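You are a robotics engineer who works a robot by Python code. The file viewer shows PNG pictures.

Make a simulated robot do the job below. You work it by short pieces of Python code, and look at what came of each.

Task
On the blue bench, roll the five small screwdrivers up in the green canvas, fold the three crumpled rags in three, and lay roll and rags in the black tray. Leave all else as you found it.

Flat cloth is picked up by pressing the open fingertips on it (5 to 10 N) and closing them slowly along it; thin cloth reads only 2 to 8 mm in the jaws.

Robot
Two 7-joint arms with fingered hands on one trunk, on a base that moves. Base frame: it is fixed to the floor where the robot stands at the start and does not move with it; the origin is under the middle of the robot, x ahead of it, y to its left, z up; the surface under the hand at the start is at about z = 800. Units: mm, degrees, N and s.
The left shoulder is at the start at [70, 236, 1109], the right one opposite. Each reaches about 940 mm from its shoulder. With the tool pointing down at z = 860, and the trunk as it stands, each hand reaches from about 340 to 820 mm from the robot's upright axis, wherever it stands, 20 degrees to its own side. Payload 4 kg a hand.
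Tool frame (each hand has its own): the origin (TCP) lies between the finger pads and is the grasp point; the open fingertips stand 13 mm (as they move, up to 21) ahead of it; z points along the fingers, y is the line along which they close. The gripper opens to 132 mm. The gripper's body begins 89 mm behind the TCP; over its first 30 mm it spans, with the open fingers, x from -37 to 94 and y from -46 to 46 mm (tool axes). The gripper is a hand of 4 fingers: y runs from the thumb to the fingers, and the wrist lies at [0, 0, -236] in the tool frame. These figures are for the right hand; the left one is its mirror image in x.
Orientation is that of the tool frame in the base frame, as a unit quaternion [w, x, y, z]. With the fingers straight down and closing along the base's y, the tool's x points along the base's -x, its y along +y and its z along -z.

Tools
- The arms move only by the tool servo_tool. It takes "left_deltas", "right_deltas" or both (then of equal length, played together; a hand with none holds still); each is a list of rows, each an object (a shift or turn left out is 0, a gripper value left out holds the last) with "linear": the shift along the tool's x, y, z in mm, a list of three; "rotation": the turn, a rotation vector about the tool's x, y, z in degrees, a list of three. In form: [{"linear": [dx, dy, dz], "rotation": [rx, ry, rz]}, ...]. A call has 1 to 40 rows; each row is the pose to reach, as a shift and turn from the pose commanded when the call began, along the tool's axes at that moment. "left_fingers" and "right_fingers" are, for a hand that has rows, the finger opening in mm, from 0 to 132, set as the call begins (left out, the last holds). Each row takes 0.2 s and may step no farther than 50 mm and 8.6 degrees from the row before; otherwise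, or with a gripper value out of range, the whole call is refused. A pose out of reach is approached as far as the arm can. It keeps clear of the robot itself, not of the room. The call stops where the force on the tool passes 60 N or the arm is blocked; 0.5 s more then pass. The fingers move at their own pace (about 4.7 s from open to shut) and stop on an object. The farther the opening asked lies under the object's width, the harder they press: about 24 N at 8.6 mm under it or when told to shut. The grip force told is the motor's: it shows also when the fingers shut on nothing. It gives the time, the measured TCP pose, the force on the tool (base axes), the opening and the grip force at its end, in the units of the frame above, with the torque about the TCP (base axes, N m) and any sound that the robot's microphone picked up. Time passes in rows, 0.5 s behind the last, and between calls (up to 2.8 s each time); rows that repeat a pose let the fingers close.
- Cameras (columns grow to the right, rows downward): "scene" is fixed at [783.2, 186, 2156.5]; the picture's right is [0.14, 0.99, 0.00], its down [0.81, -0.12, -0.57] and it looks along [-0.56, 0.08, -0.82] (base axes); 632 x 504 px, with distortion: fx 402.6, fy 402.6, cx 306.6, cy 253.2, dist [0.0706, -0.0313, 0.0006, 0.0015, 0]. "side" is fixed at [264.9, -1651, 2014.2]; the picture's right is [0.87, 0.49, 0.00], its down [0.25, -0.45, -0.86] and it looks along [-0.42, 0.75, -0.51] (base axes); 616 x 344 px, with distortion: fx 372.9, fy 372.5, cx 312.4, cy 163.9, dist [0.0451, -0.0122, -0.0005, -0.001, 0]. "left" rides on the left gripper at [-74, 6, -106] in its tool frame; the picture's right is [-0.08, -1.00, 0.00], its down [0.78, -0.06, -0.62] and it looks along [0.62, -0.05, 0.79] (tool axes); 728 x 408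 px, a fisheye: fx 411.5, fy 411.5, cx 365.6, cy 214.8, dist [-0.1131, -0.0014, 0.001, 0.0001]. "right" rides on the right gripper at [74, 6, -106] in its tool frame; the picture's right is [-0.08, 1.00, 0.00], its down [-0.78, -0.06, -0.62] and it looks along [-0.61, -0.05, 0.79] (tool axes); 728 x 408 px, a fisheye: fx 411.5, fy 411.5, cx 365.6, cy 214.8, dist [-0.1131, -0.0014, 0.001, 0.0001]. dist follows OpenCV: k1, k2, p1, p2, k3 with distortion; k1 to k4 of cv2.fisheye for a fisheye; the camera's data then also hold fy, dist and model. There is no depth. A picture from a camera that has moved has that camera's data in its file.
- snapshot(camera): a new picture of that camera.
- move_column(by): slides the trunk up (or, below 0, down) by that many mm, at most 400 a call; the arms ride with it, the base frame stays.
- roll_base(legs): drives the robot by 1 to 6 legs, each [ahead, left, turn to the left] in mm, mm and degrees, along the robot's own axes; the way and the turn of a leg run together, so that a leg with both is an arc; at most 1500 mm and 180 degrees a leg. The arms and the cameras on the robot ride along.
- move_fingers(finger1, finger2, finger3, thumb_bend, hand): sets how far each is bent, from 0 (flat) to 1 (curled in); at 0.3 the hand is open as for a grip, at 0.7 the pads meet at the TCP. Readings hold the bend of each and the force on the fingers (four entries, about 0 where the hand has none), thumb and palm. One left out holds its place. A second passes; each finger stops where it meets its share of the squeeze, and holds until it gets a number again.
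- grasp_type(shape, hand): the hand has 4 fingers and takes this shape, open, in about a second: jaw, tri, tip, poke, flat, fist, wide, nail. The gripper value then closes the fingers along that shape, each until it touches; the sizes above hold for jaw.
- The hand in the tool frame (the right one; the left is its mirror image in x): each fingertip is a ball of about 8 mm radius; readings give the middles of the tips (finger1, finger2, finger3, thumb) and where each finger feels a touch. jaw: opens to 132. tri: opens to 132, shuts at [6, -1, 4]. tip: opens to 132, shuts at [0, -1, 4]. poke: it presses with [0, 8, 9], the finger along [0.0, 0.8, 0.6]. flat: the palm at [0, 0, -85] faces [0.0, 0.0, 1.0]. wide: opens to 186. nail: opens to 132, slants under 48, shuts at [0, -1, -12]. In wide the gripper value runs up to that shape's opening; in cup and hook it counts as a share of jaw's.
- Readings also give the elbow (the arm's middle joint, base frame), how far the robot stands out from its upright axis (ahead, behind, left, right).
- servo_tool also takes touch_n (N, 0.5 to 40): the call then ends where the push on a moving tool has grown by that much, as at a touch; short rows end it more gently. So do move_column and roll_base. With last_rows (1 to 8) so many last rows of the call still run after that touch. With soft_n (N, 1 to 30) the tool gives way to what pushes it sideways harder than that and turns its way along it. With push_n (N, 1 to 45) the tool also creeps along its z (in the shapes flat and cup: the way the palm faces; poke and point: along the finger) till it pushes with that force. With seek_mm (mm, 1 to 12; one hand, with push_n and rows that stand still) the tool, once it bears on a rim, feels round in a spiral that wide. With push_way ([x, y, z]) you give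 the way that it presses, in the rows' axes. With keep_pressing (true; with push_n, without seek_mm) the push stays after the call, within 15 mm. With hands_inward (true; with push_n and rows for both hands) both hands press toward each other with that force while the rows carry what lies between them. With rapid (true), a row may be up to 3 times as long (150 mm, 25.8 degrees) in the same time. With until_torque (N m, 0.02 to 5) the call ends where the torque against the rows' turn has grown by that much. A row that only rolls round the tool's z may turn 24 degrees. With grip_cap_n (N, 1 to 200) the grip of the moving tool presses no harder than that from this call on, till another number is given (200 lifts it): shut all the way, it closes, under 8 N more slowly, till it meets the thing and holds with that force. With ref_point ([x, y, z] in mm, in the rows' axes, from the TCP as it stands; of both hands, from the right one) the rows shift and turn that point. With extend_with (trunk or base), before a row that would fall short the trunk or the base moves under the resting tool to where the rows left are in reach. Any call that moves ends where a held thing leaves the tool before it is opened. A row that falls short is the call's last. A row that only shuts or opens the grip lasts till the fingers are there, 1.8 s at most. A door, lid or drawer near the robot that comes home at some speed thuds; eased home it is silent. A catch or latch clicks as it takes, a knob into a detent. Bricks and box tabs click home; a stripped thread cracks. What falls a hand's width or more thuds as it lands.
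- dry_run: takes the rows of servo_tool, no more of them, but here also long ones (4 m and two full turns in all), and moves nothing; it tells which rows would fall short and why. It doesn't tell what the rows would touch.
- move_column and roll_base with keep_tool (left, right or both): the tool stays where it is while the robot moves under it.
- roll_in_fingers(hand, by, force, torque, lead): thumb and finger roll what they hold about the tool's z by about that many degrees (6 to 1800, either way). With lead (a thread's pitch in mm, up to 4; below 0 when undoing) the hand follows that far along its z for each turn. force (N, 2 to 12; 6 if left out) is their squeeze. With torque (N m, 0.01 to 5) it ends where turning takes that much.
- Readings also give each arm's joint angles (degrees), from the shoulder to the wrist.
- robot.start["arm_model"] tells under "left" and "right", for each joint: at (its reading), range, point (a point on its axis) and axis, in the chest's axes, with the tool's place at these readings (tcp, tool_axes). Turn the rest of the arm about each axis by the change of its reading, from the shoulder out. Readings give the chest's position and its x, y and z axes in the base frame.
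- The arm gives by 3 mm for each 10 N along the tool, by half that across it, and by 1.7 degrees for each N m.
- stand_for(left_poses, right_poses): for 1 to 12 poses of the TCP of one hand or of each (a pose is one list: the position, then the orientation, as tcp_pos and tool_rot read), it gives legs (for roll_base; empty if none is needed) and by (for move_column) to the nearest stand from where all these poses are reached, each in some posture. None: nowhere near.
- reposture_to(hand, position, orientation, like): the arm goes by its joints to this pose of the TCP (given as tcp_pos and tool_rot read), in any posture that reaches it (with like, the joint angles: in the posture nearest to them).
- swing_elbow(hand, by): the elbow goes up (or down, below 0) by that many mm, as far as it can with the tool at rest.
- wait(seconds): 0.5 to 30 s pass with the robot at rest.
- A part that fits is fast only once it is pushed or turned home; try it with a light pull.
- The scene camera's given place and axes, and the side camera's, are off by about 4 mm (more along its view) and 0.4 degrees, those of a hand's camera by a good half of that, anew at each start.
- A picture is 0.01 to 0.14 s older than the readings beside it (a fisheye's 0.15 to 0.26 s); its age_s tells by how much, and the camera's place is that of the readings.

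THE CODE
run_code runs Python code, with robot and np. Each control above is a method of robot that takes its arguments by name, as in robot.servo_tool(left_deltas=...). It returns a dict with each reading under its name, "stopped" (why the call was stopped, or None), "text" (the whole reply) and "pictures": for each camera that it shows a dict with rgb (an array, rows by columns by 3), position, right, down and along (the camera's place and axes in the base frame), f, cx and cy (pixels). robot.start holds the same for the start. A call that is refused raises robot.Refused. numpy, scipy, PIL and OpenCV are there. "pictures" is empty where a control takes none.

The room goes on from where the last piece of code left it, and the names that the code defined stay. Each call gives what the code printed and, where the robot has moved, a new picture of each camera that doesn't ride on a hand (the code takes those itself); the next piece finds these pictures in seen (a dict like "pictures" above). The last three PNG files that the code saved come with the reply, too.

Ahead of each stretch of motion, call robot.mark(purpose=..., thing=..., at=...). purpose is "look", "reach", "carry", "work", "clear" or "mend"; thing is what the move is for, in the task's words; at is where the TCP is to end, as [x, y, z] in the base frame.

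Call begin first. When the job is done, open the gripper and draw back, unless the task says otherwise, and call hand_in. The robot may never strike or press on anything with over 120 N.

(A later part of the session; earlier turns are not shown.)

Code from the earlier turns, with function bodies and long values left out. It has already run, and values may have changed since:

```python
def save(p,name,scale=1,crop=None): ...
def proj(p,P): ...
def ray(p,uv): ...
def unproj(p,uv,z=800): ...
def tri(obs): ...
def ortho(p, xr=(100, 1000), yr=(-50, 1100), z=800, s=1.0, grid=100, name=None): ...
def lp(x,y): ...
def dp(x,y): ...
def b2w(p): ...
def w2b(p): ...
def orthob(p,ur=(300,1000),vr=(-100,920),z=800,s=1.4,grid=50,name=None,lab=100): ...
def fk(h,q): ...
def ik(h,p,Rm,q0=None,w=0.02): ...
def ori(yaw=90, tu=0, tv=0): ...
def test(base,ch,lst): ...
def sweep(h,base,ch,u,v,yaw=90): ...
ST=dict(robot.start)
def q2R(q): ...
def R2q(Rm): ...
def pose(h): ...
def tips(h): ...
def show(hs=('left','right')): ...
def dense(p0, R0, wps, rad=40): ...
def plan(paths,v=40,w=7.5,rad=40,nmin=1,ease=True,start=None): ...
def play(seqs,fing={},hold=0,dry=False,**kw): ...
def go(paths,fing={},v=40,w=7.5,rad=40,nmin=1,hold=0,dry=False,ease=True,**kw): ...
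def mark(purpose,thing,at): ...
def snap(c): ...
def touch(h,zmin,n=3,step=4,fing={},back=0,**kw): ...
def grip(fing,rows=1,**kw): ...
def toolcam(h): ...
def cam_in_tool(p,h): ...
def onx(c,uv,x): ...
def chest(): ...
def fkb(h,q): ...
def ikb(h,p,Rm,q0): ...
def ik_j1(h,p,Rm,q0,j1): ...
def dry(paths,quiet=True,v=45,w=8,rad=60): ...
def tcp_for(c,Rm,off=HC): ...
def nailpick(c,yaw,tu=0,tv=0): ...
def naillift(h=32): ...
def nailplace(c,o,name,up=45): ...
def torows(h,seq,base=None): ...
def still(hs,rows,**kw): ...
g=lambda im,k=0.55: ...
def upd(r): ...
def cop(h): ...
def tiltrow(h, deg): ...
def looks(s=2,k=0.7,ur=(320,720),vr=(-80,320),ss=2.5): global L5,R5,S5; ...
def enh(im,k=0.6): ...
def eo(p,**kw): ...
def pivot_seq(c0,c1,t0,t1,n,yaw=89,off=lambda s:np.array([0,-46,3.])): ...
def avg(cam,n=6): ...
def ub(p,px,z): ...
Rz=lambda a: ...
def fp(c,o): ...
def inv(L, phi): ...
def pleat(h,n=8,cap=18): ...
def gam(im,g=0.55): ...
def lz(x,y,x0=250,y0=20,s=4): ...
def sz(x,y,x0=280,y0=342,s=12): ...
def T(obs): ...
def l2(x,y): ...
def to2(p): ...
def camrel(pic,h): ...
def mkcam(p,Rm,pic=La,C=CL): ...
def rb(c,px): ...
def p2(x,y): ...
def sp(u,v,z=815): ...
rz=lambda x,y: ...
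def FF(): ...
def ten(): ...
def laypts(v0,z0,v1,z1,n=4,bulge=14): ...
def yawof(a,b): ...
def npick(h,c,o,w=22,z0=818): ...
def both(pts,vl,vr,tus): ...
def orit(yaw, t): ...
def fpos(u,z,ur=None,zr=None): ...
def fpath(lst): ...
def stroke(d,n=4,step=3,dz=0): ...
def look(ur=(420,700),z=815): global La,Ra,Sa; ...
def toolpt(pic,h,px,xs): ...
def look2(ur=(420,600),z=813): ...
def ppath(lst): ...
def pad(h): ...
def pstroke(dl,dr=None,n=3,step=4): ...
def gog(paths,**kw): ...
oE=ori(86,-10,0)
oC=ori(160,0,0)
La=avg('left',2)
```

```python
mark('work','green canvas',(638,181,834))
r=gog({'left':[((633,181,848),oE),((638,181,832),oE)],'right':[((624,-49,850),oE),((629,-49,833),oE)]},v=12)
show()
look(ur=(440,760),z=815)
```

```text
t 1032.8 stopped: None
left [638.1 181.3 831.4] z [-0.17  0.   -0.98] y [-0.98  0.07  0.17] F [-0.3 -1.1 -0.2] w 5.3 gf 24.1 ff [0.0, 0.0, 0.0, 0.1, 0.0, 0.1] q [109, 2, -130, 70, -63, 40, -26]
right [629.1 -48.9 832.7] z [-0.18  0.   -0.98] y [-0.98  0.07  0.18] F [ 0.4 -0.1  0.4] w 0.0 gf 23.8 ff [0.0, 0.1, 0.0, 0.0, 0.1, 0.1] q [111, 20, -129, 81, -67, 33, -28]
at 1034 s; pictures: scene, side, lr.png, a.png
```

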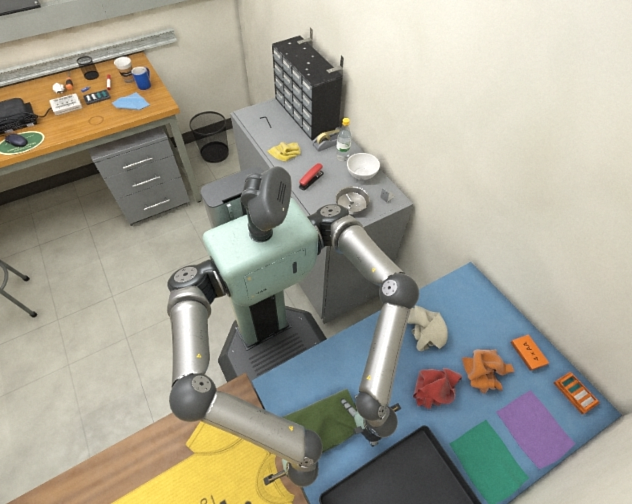

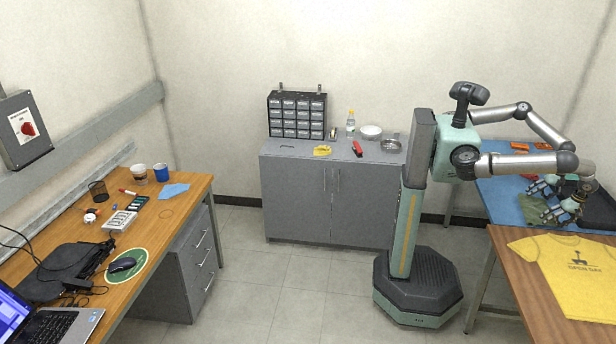

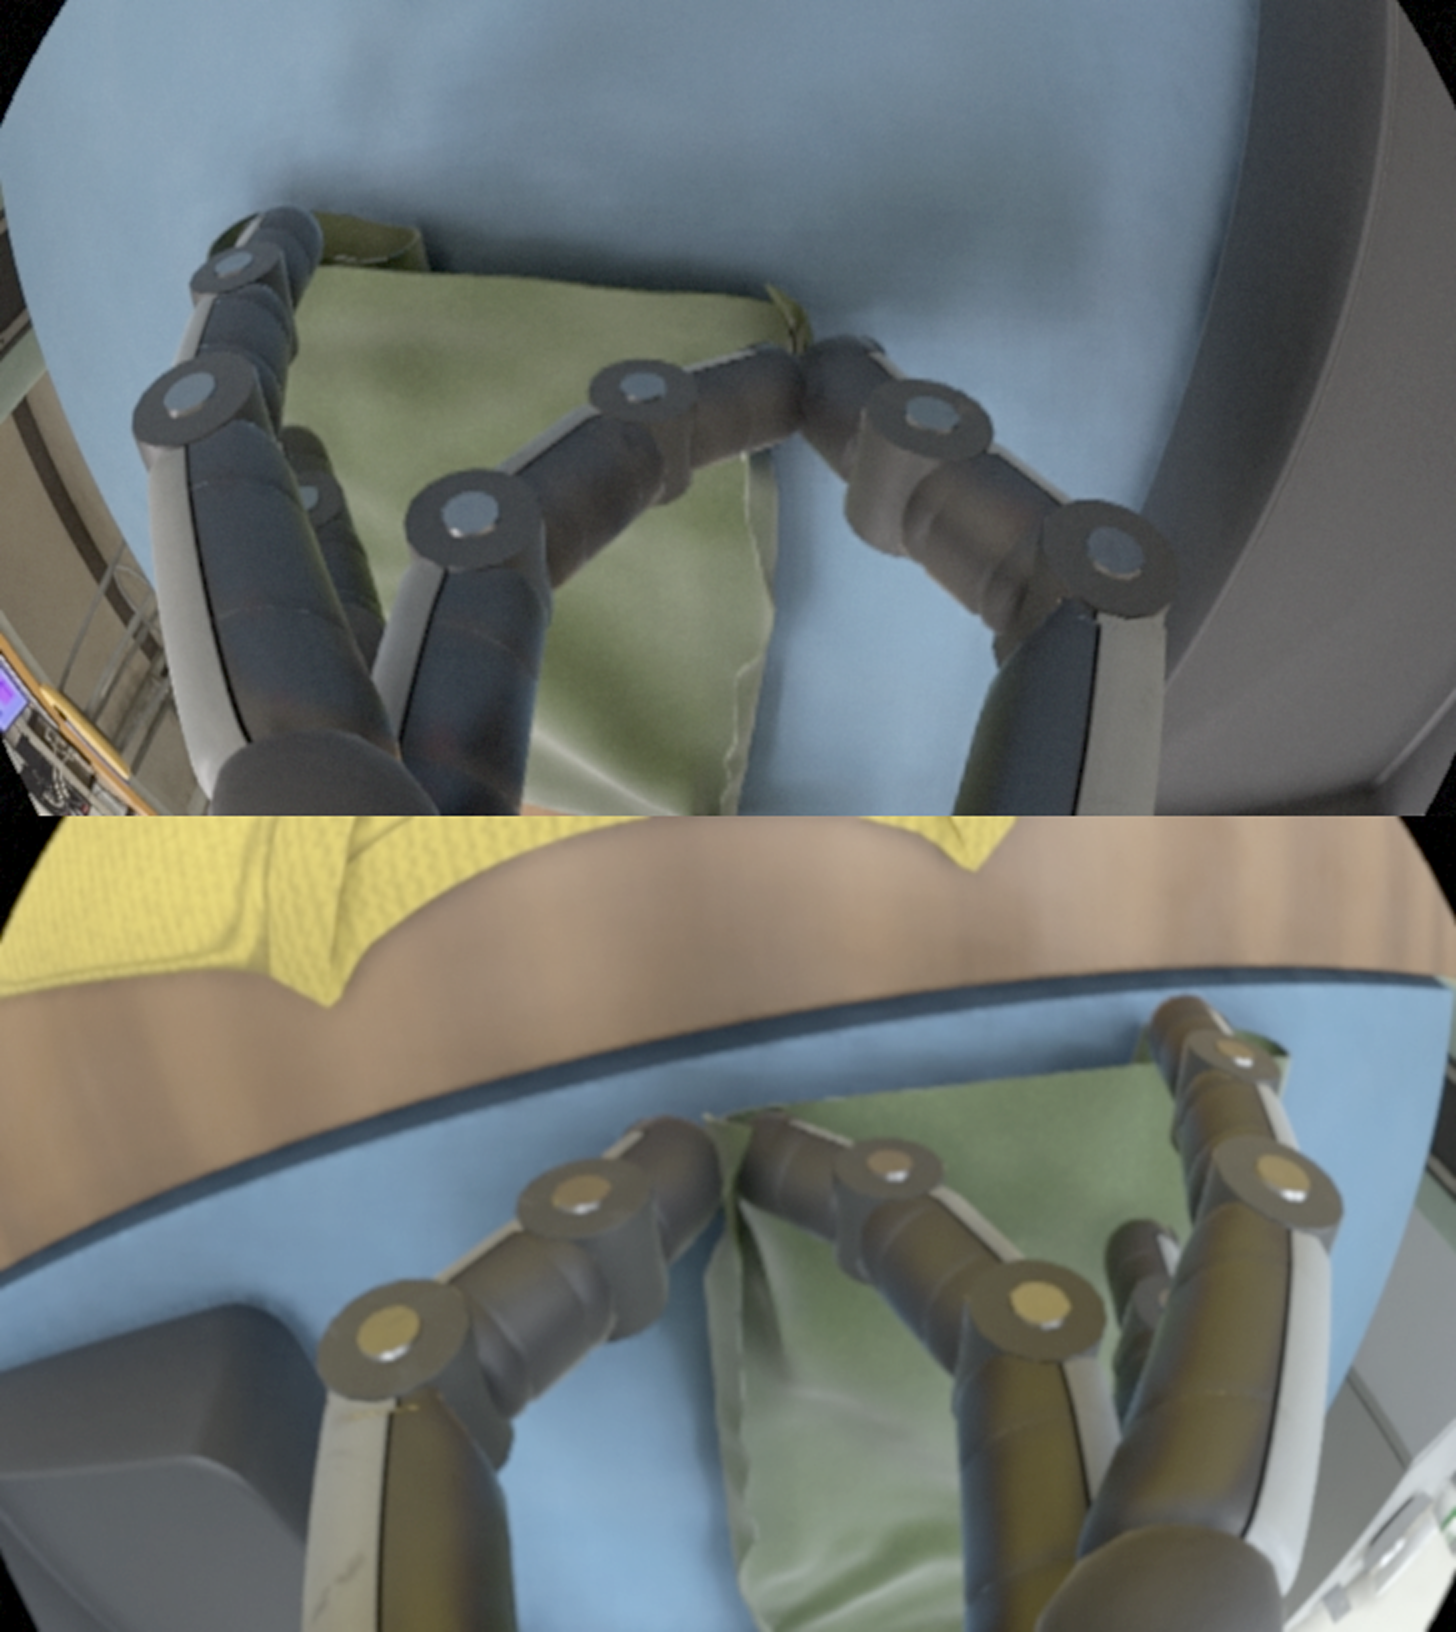

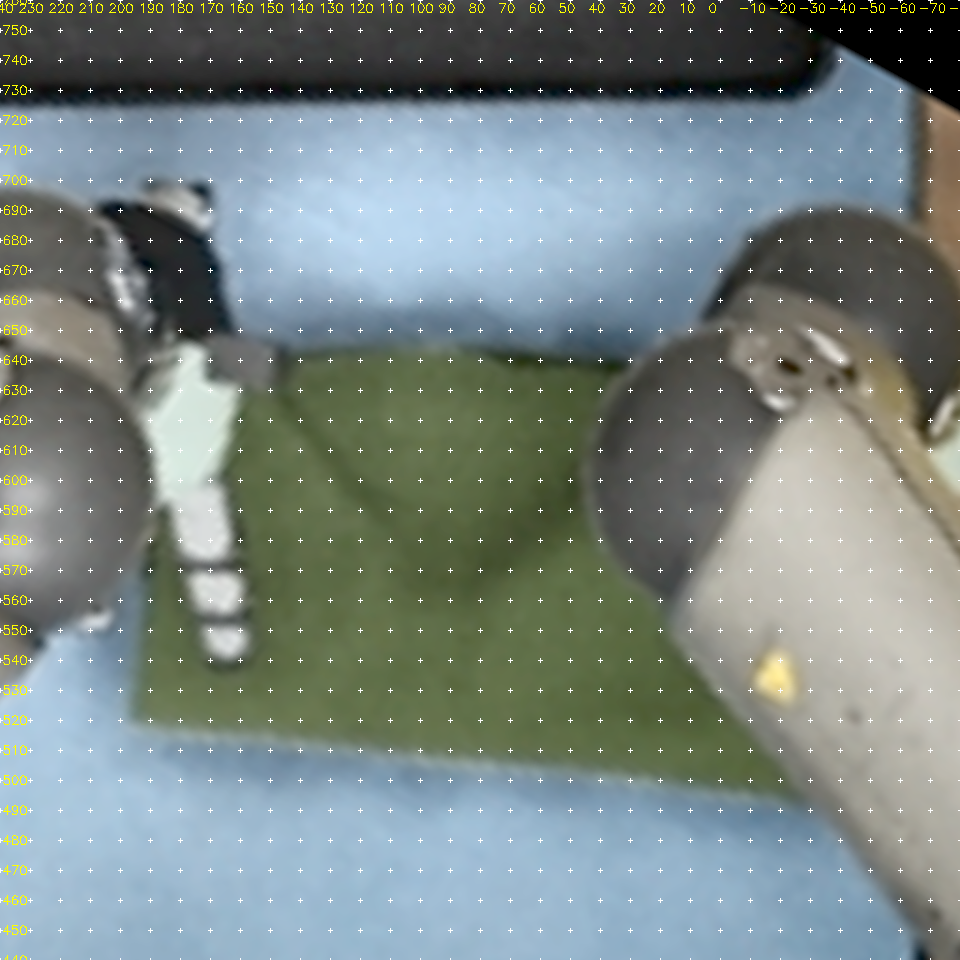

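```python
mark('clear','green canvas',(560,165,905))
grip({'left':22,'right':22},rows=1)
show()
r=gog({'left':[((637,181,850),oE),((600,175,895),ori(86,-5,0)),((555,168,905),ori(86,0,0))],'right':[((628,-49,851),oE),((590,-35,896),ori(86,-5,0)),((535,-15,906),ori(86,0,0))]},v=22)
show()
look(ur=(440,760),z=815)
```

```text
t 1035.0 stopped: None
left [638.4 181.1 831.9] z [-0.17  0.   -0.98] y [-0.98  0.07  0.17] F [ 0.  -0.5 -0.2] w 23.2 gf 0.1 ff [0.1, 0.1, 0.0, 0.1, 0.1, 0.1] q [109, 2, -130, 70, -63, 40, -26]
right [629.1 -49.  833. ] z [-0.18  0.   -0.98] y [-0.98  0.07  0.18] F [ 0.5 -0.4  0. ] w 23.9 gf 0.0 ff [0.0, 0.0, 0.0, 0.0, 0.0, 0.1] q [111, 20, -129, 81, -67, 33, -28]
t 1037.1 stopped: None
left [554.5 168.3 905. ] z [ 0.   -0.01 -1.  ] y [-1.    0.07 -0.  ] F [-0.5 -1.   0. ] w 23.2 gf 0.0 ff [0.1, 0.0, 0.1, 0.0, 0.0, 0.0] q [120, 14, -116, 103, -65, 24, -6]
right [534.2 -15.  905.6] z [-0. -0. -1.] y [-1.    0.06  0.  ] F [ 0.5 -0.4  0.3] w 24.3 gf 0.1 ff [0.0, 0.0, 0.0, 0.1, 0.1, 0.0] q [123, 30, -119, 115, -68, 20, -5]
at 1037 s; pictures: scene, side, lr.png, a.png
```

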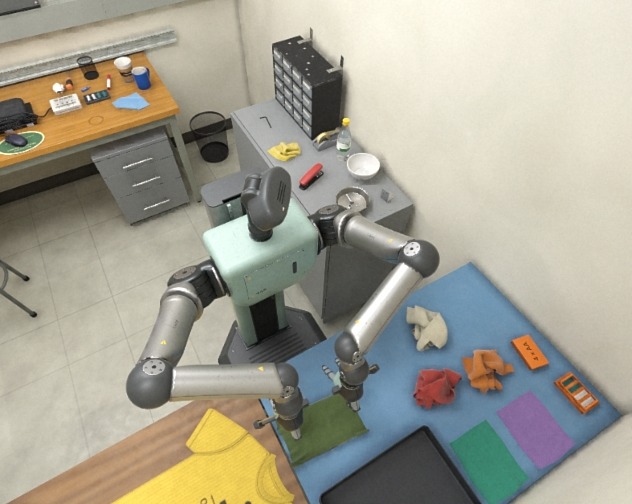

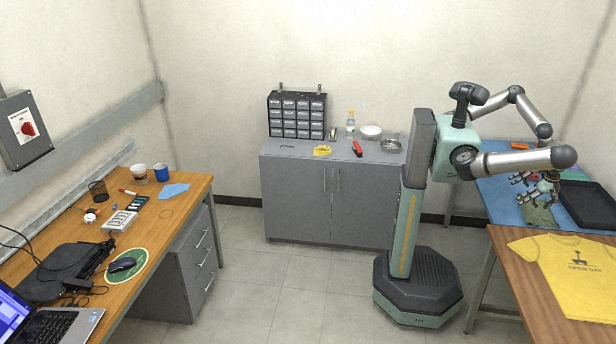

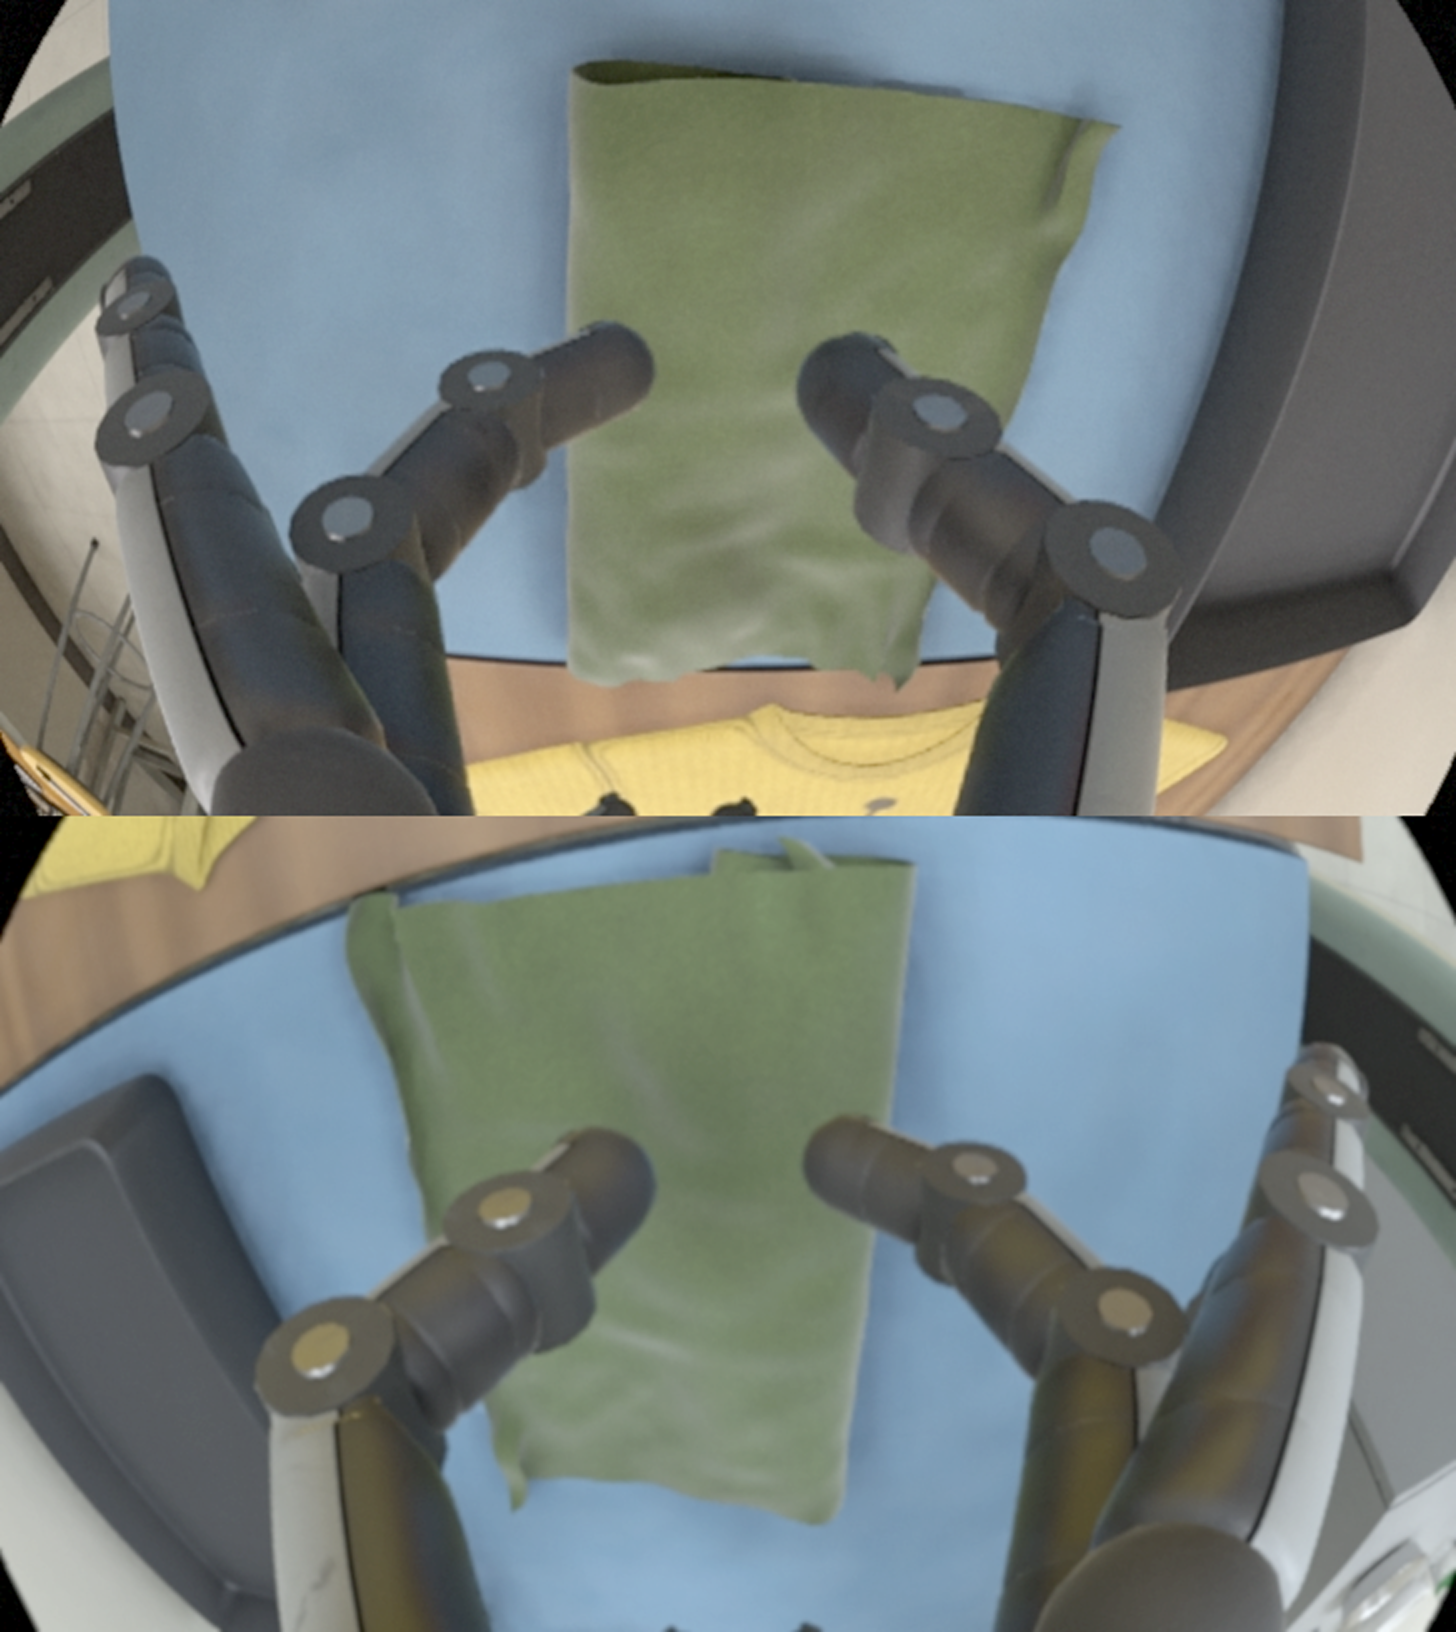

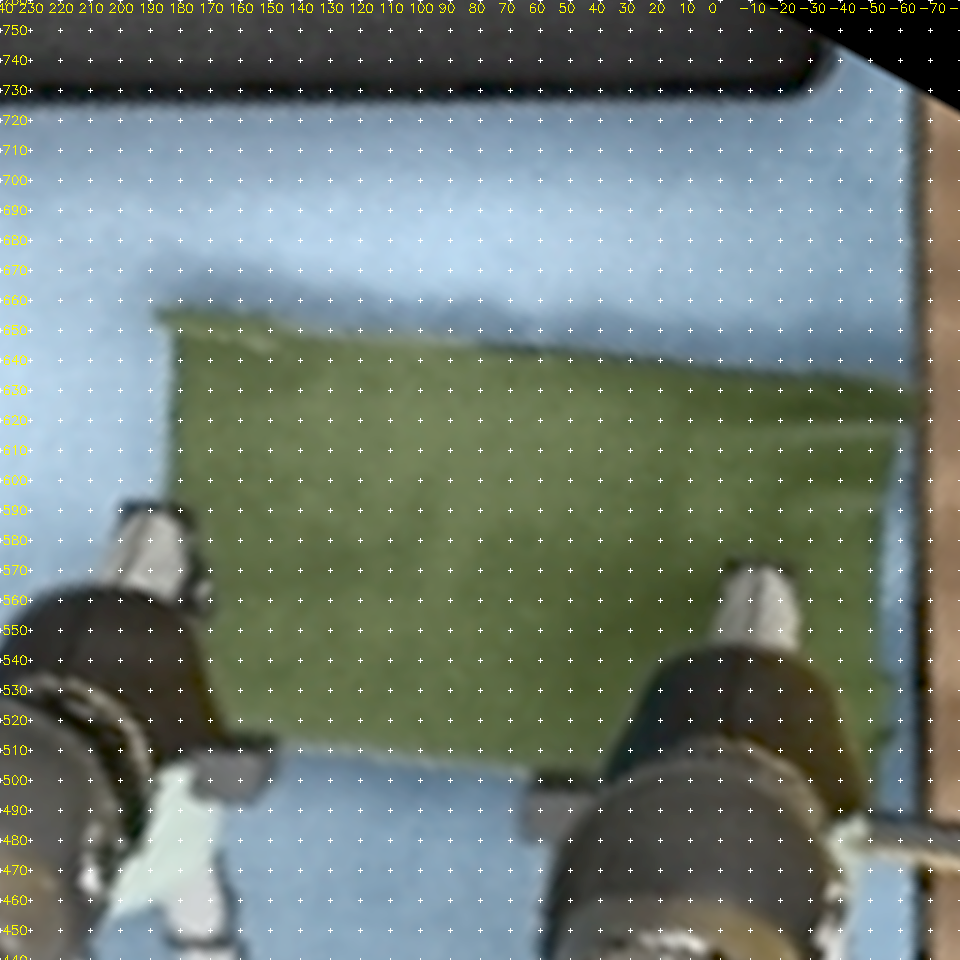

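```python
La=avg('left',4);Ra=avg('right',4)
a=eo(La,ur=(470,680),vr=(20,220),z=815,s=4,grid=10); b=eo(Ra,ur=(470,680),vr=(-80,120),z=815,s=4,grid=10)
def cs(im,lo=60,hi=170): return np.clip((im.astype(float)-lo)*255/(hi-lo),0,255).astype(np.uint8)
save(np.hstack([cs(a,40,150),cs(b,40,150)]),'a.png')
for n,pic,pts in (('L',La,[(572,70),(780,76),(570,200),(570,330)]),('R',Ra,[(715,38),(912,46),(900,200),(885,300)])):
    for q in pts: print(n,q,ub(pic,p2(*q),810).round(1))
print([k for k in ST.keys()])
```

```text
L (572, 70) [514.  198.1 810. ]
L (780, 76) [566.  195.4 810. ]
L (570, 200) [511.4 161.  810. ]
L (570, 330) [508.  119.9 810. ]
R (715, 38) [532.2 -53.6 810. ]
R (912, 46) [483.6 -46.7 810. ]
R (900, 200) [490.1  -3.1 810. ]
R (885, 300) [496.   27.4 810. ]
['stopped', 'text', 'clock', 'left_tcp_pos', 'left_tool_rot', 'left_force', 'left_moment', 'left_gripper_width', 'left_gripper_force', 'left_shape', 'left_bend', 'left_finger forces', 'left_fingertips', 'left_joint angles', 'left_elbow', 'right_tcp_pos', 'right_tool_rot', 'right_force', 'right_moment', 'right_gripper_width', 'right_gripper_force', 'right_shape', 'right_bend', 'right_finger forces', 'right_fingertips', 'right_joint angles', 'right_elbow', 'trunk travel left (down, up)', 'robot x, y, heading', 'stands out', 'chest position', 'chest axes', 'pictures', 'arm_model', "left joints allow a turn about the tool's z of", "right joints allow a turn about the tool's z of", 'stopped in row 4 (left hand)', 'left_mean force', 'right_mean force', 'stopped in row 5 (left hand)', 'left hand out of reach, approached as far as the arm can', 'stopped in row 1 (right hand)', 'stopped in row 3 (left hand)', 'stopped in row 8 (left hand)', 'stopped in row 13 (left hand)', 'stopped in row 4 (right hand)', 'stopped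 in row 8 (right hand)', 'right hand out of reach, approached as far as the arm can', 'heard', 'left_still pressing with', 'stopped in row 5 (right hand)', 'stopped in row 6 (right hand)']
at 1037 s; pictures: a.png
```

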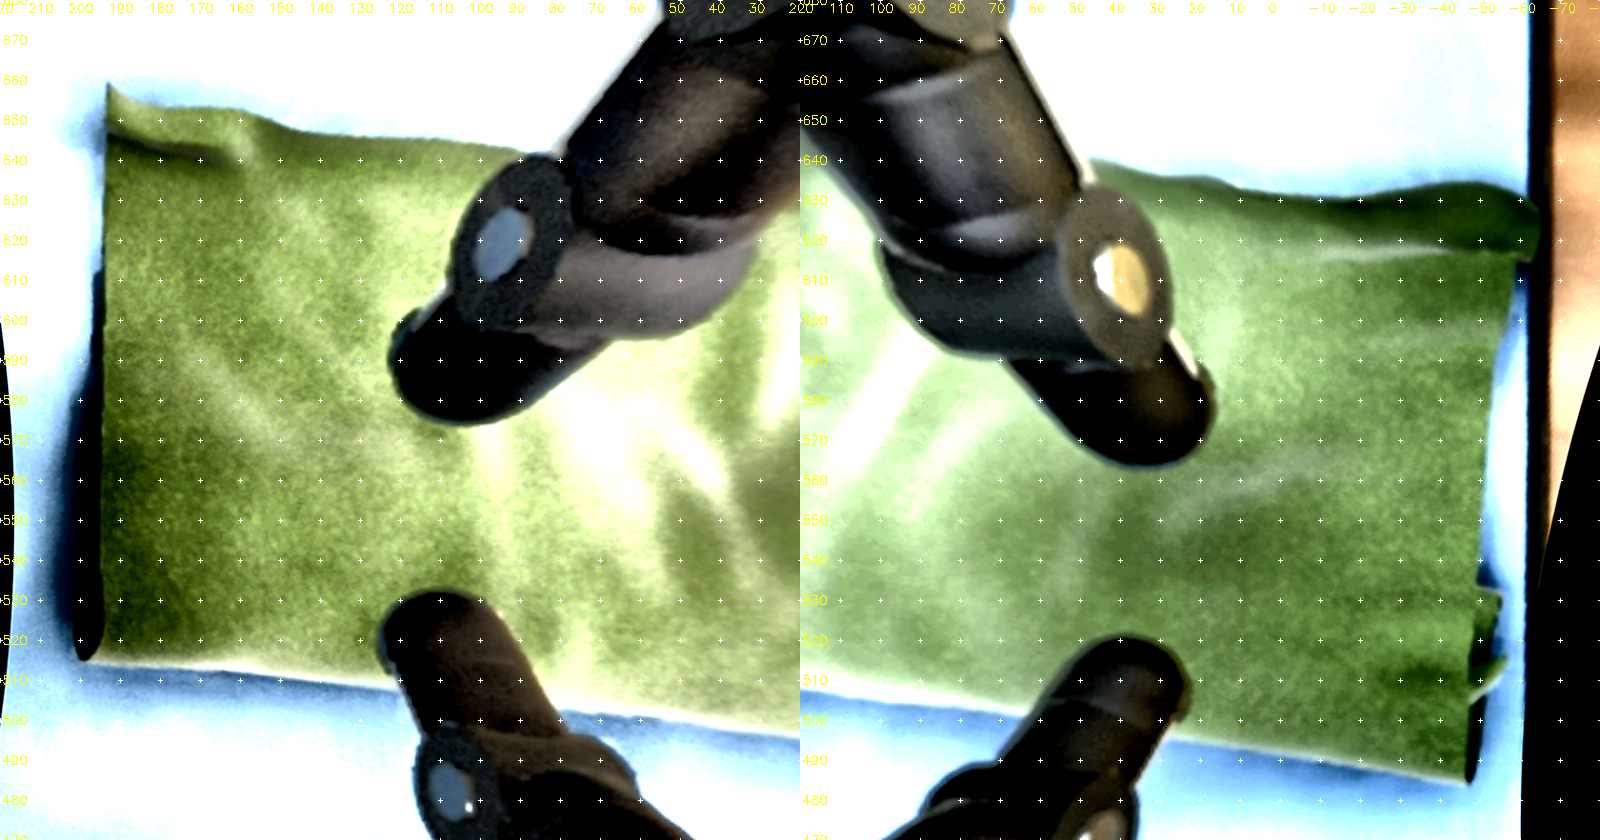

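```python
mark('reach','canvas roll',(539,159,815))
upd(robot.grasp_type(shape='jaw',hand='left')); upd(robot.grasp_type(shape='jaw',hand='right'))
o85=ori(85,0,0)
r=gog({'left':[((541,160,870),o85),((539,159,842),o85)],'right':[((523,-16,872),o85),((521,-16,844),o85)]},fing={'left':68,'right':70},v=9,hold=3)
show(); print(ST['right_bend'],ST['right_fingertips']); print(tips('left').round(0),tips('right').round(0))
look(ur=(440,760))
```

```text
t 1041.5 stopped: None
left [539.1 159.8 841.6] z [ 0.  0. -1.] y [-1.    0.09 -0.  ] F [ 0.1 -0.9  0.3] w 67.3 gf 0.1 ff [0.0, 0.1, 0.0, 0.0, 0.0, 0.0] q [114, 11, -119, 105, -62, 17, -4]
right [521.7 -15.8 844.5] z [ 0.  0. -1.] y [-1.    0.09 -0.  ] F [ 0.5 -0.5  0.3] w 69.9 gf 0.1 ff [0.1, 0.0, 0.0, 0.0, 0.1, 0.1] q [116, 31, -121, 117, -65, 12, -2]
[0.49, 0.49, 0.49, 0.49] [[23.1, 42.8, 4.9], [-0.6, 43.0, 4.9], [-23.1, 42.9, 4.7], [-0.2, -43.9, 3.5]]
[[500. 187. 837.]
 [498. 164. 835.]
 [497. 140. 837.]
 [582. 156. 838.]] [[477. -35. 839.]
 [479. -12. 839.]
 [481.  11. 840.]
 [565. -19. 841.]]
at 1041 s; pictures: scene, side, lr.png, a.png
```

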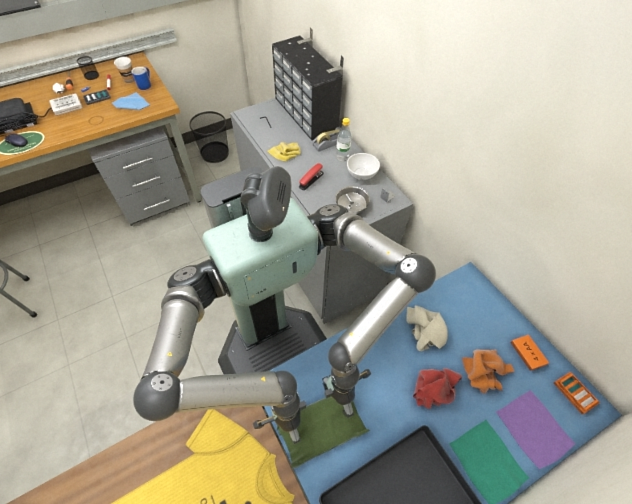

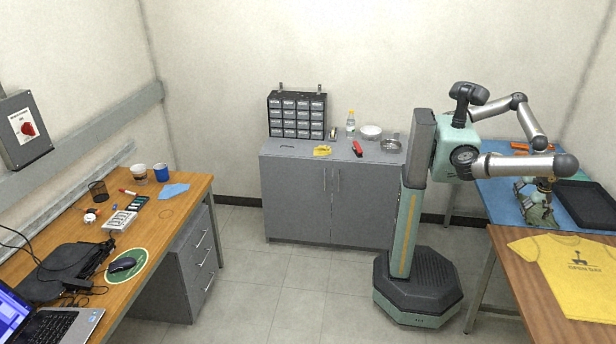

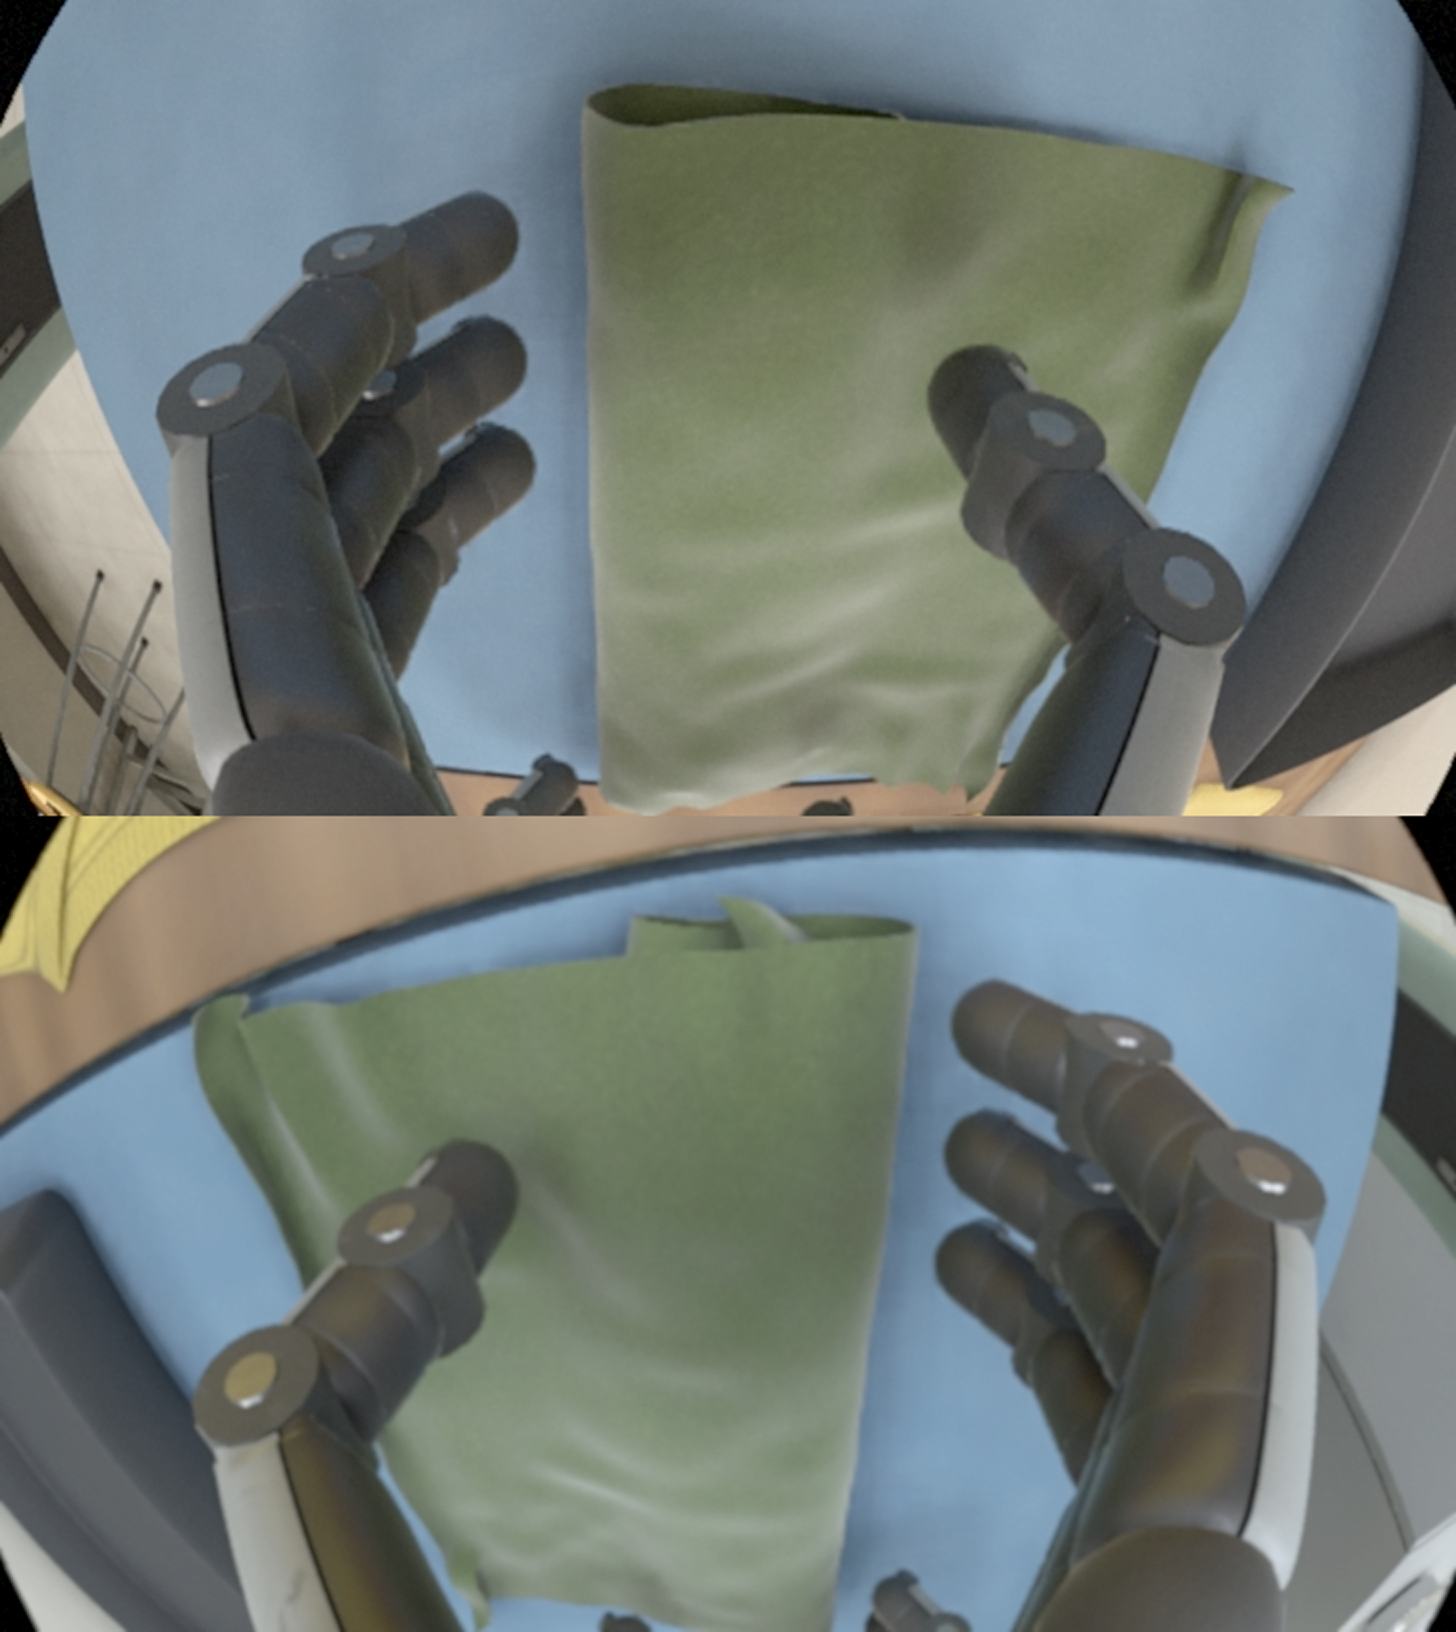

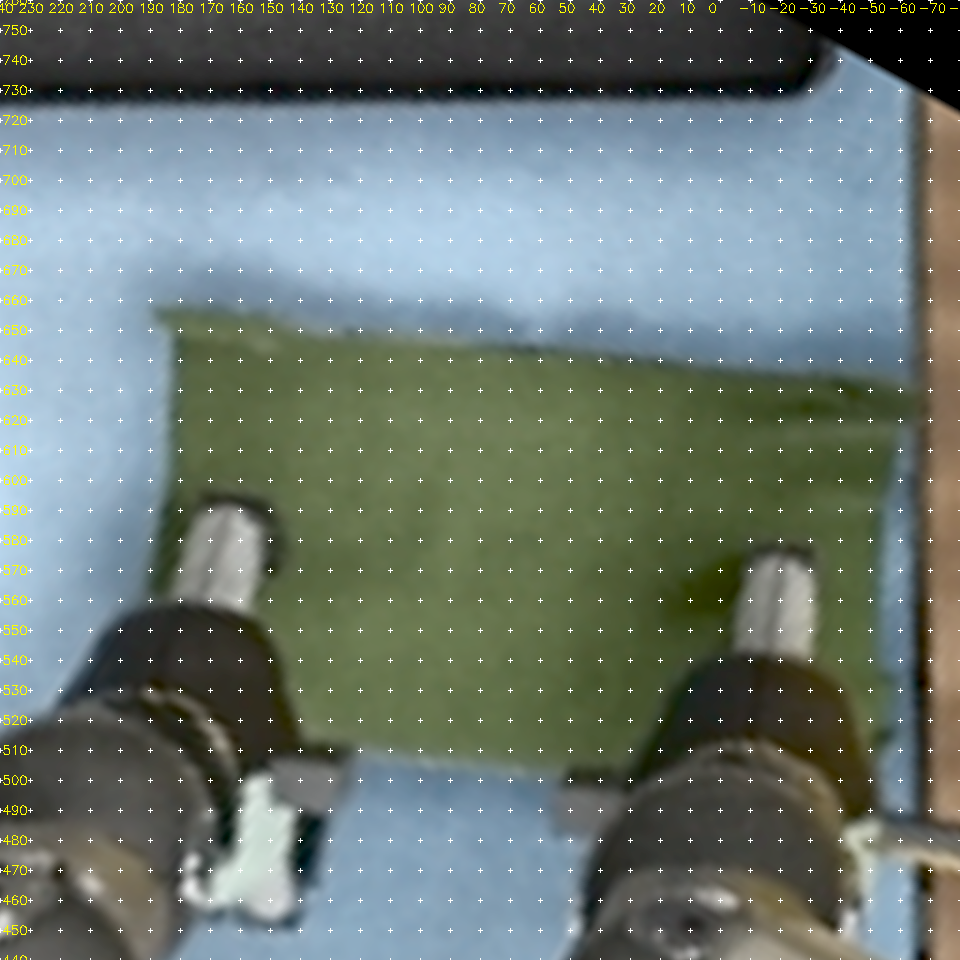

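```python
r=gog({'left':[((540,159,817),o85)],'right':[((521,-16,819),o85)]},v=6)
show()
still(['left','right'],5,push_n=4)
show()
look(ur=(440,760))
```

```text
t 1043.1 stopped: None
left [540.1 158.8 817.3] z [-0.    0.01 -1.  ] y [-1.    0.08  0.  ] F [-0.3 -0.8  0.1] w 67.3 gf 0.0 ff [0.0, 0.0, 0.1, 0.0, 0.0, 0.0] q [111, 10, -120, 103, -60, 14, -4]
right [520.8 -16.5 818.9] z [ 0.  0. -1.] y [-1.    0.09  0.  ] F [ 0.2 -0.2  0.4] w 69.9 gf 0.1 ff [0.0, 0.0, 0.0, 0.0, 0.0, 0.0] q [113, 30, -123, 116, -63, 9, -2]
t 1044.3 stopped: None
left [540.2 158.2 814.2] z [-0.    0.01 -1.  ] y [-1.    0.08  0.  ] F [-0.1  0.   4.4] w 67.3 gf 0.1 ff [0.2, 2.2, 0.8, 0.0, 0.1, 0.0] q [110, 10, -120, 103, -60, 14, -4]
right [521.1 -16.5 817.3] z [-0. -0. -1.] y [-1.    0.09  0.  ] F [ 0.4 -1.1  4.5] w 69.9 gf 0.0 ff [0.0, 1.5, 1.5, 0.1, 0.1, 0.0] q [113, 30, -123, 116, -63, 8, -2]
at 1044 s; pictures: scene, side, lr.png, a.png
```

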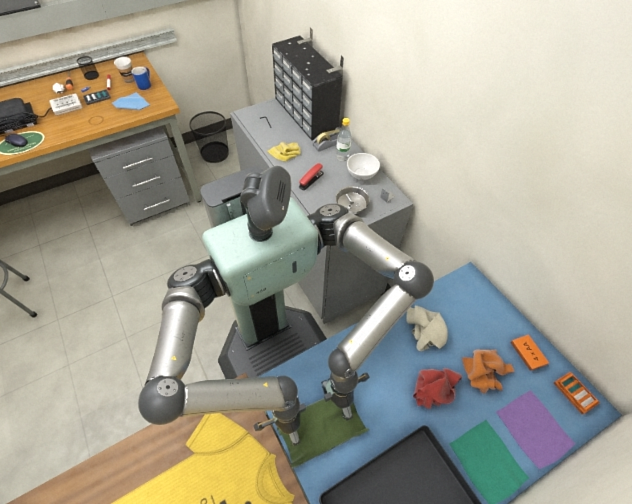

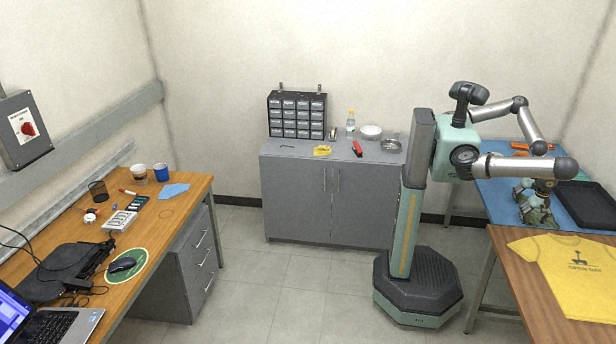

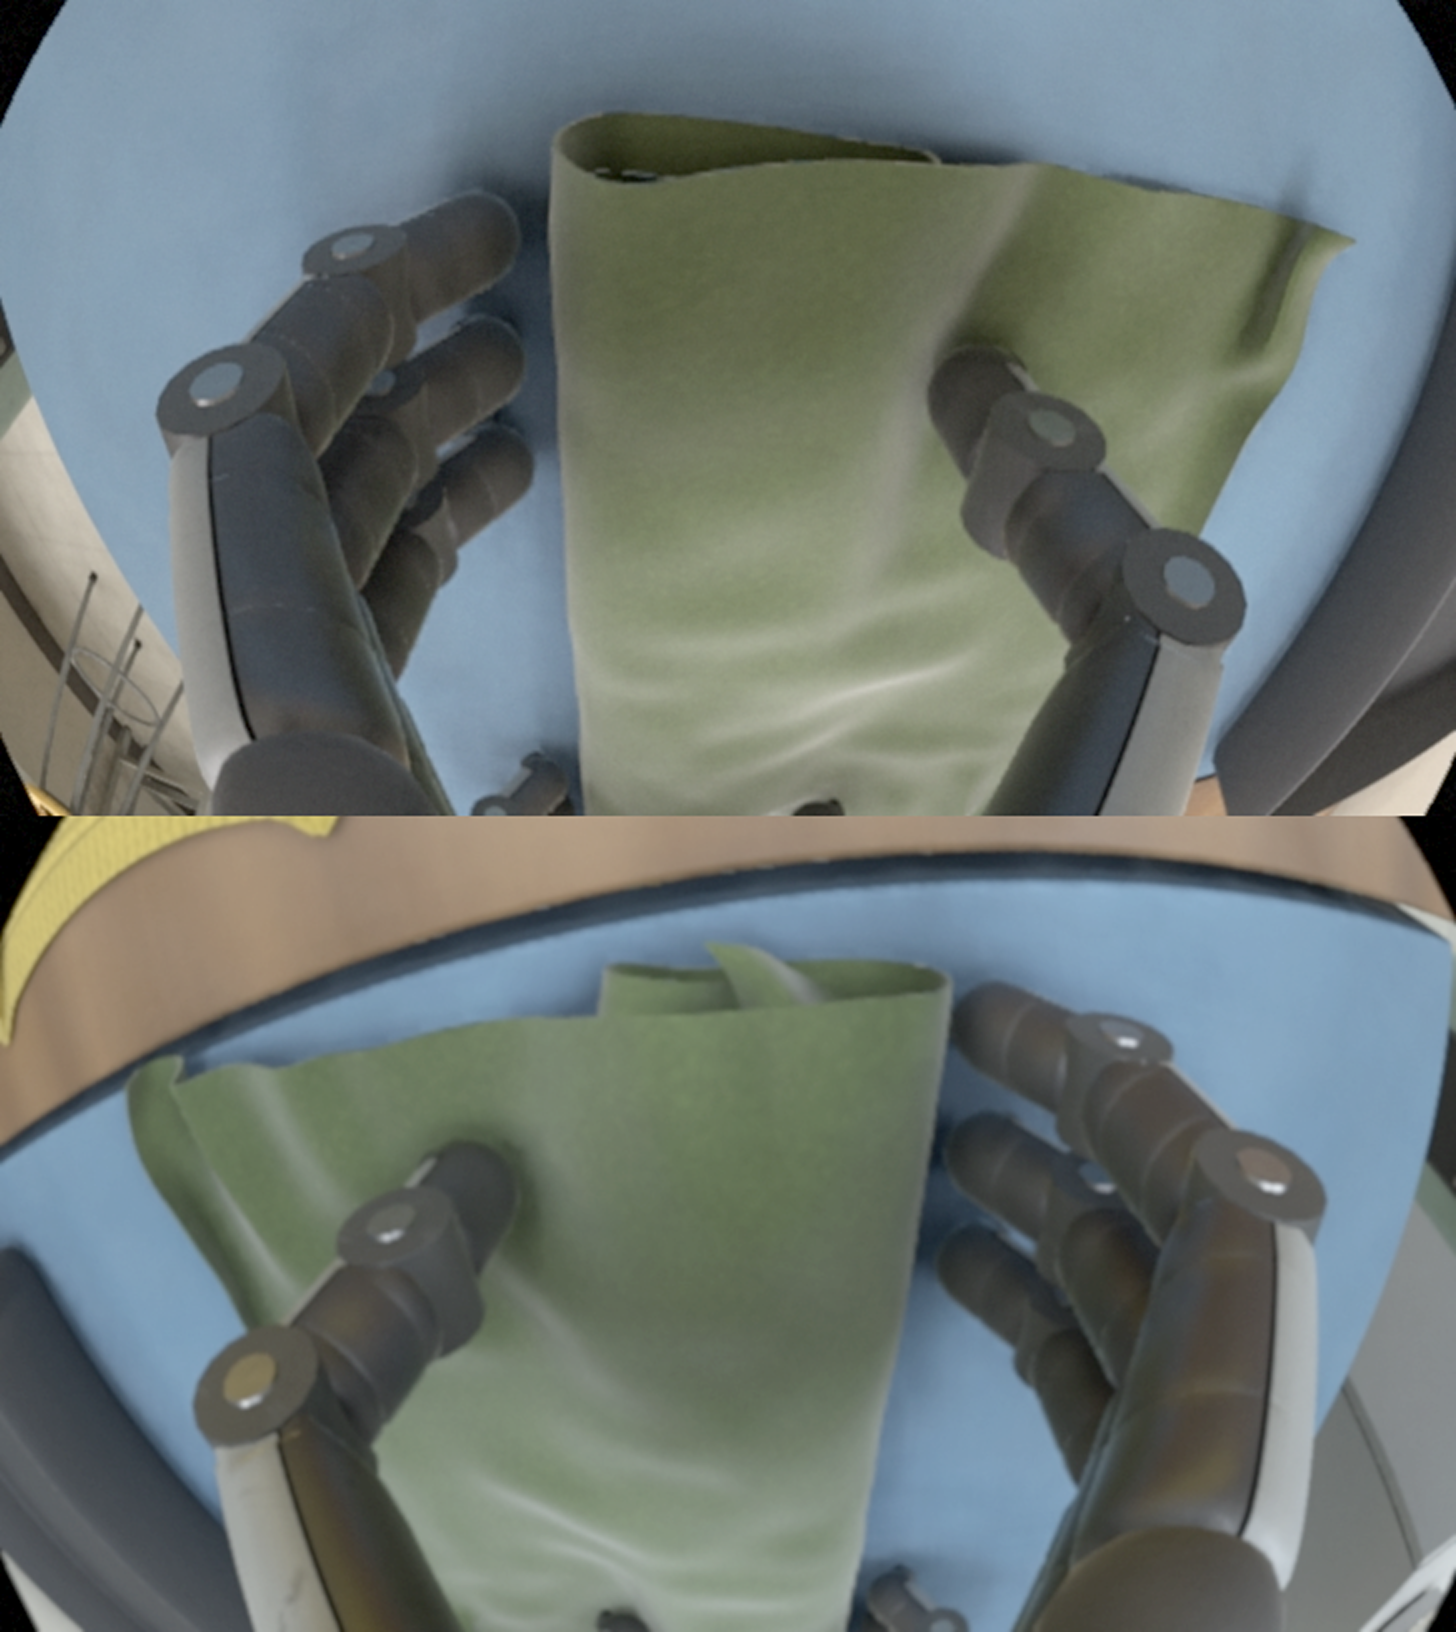

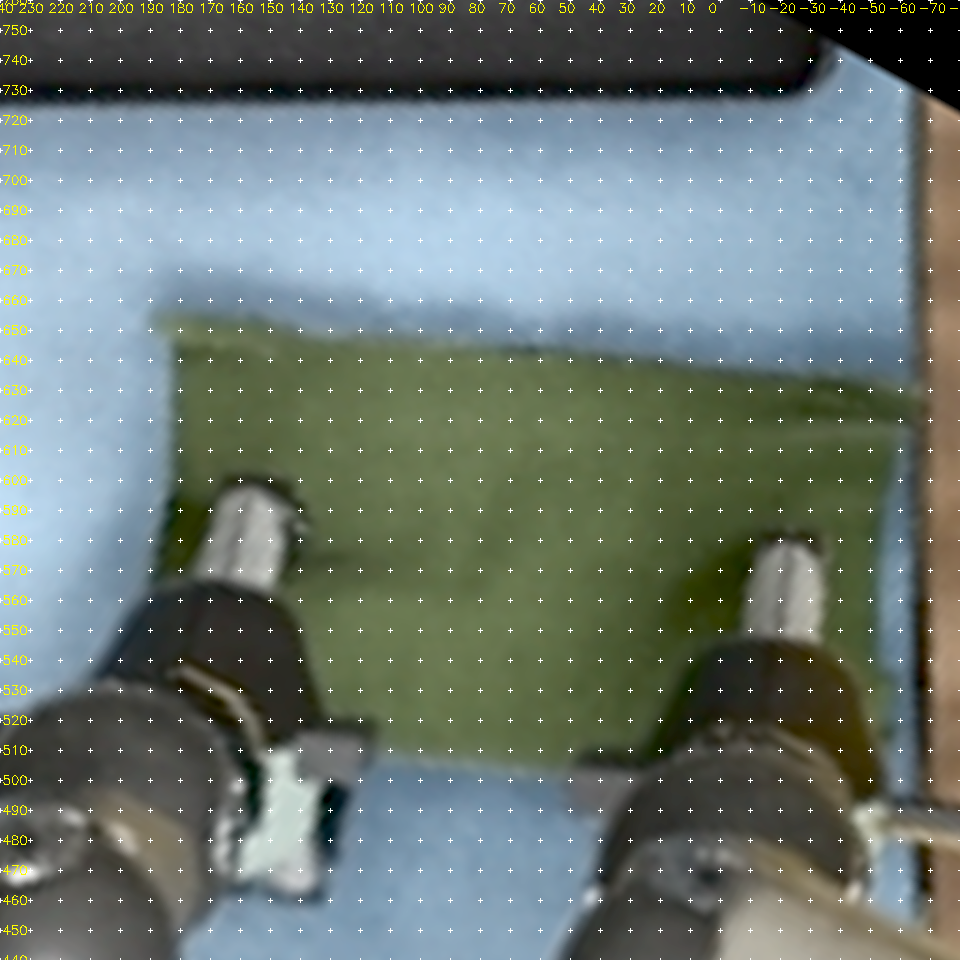

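```python
grip({'left':27,'right':46},rows=3,push_n=3,grip_cap_n=14)
show(); print(ST['left_bend'],ST['right_bend'])
look(ur=(440,760))
```

```text
t 1046.4 stopped: None
left [539.7 158.  814.6] z [-0.    0.01 -1.  ] y [-1.    0.09  0.  ] F [ 0.  -0.5  4.5] w 34.6 gf 13.6 ff [0.0, 5.8, 5.0, 0.0, 9.1, 0.0] q [110, 10, -120, 103, -60, 14, -4]
right [520.3 -16.3 817.1] z [ 0.  0. -1.] y [-1.    0.09  0.  ] F [-0.6 -1.2  3.8] w 31.5 gf 0.5 ff [0.0, 0.1, 2.3, 0.0, 0.0, 0.0] q [113, 30, -123, 116, -63, 8, -2]
[0.67, 0.59, 0.59, 0.58] [0.61, 0.6, 0.6, 0.61]
at 1047 s; pictures: scene, side, lr.png, a.png
```

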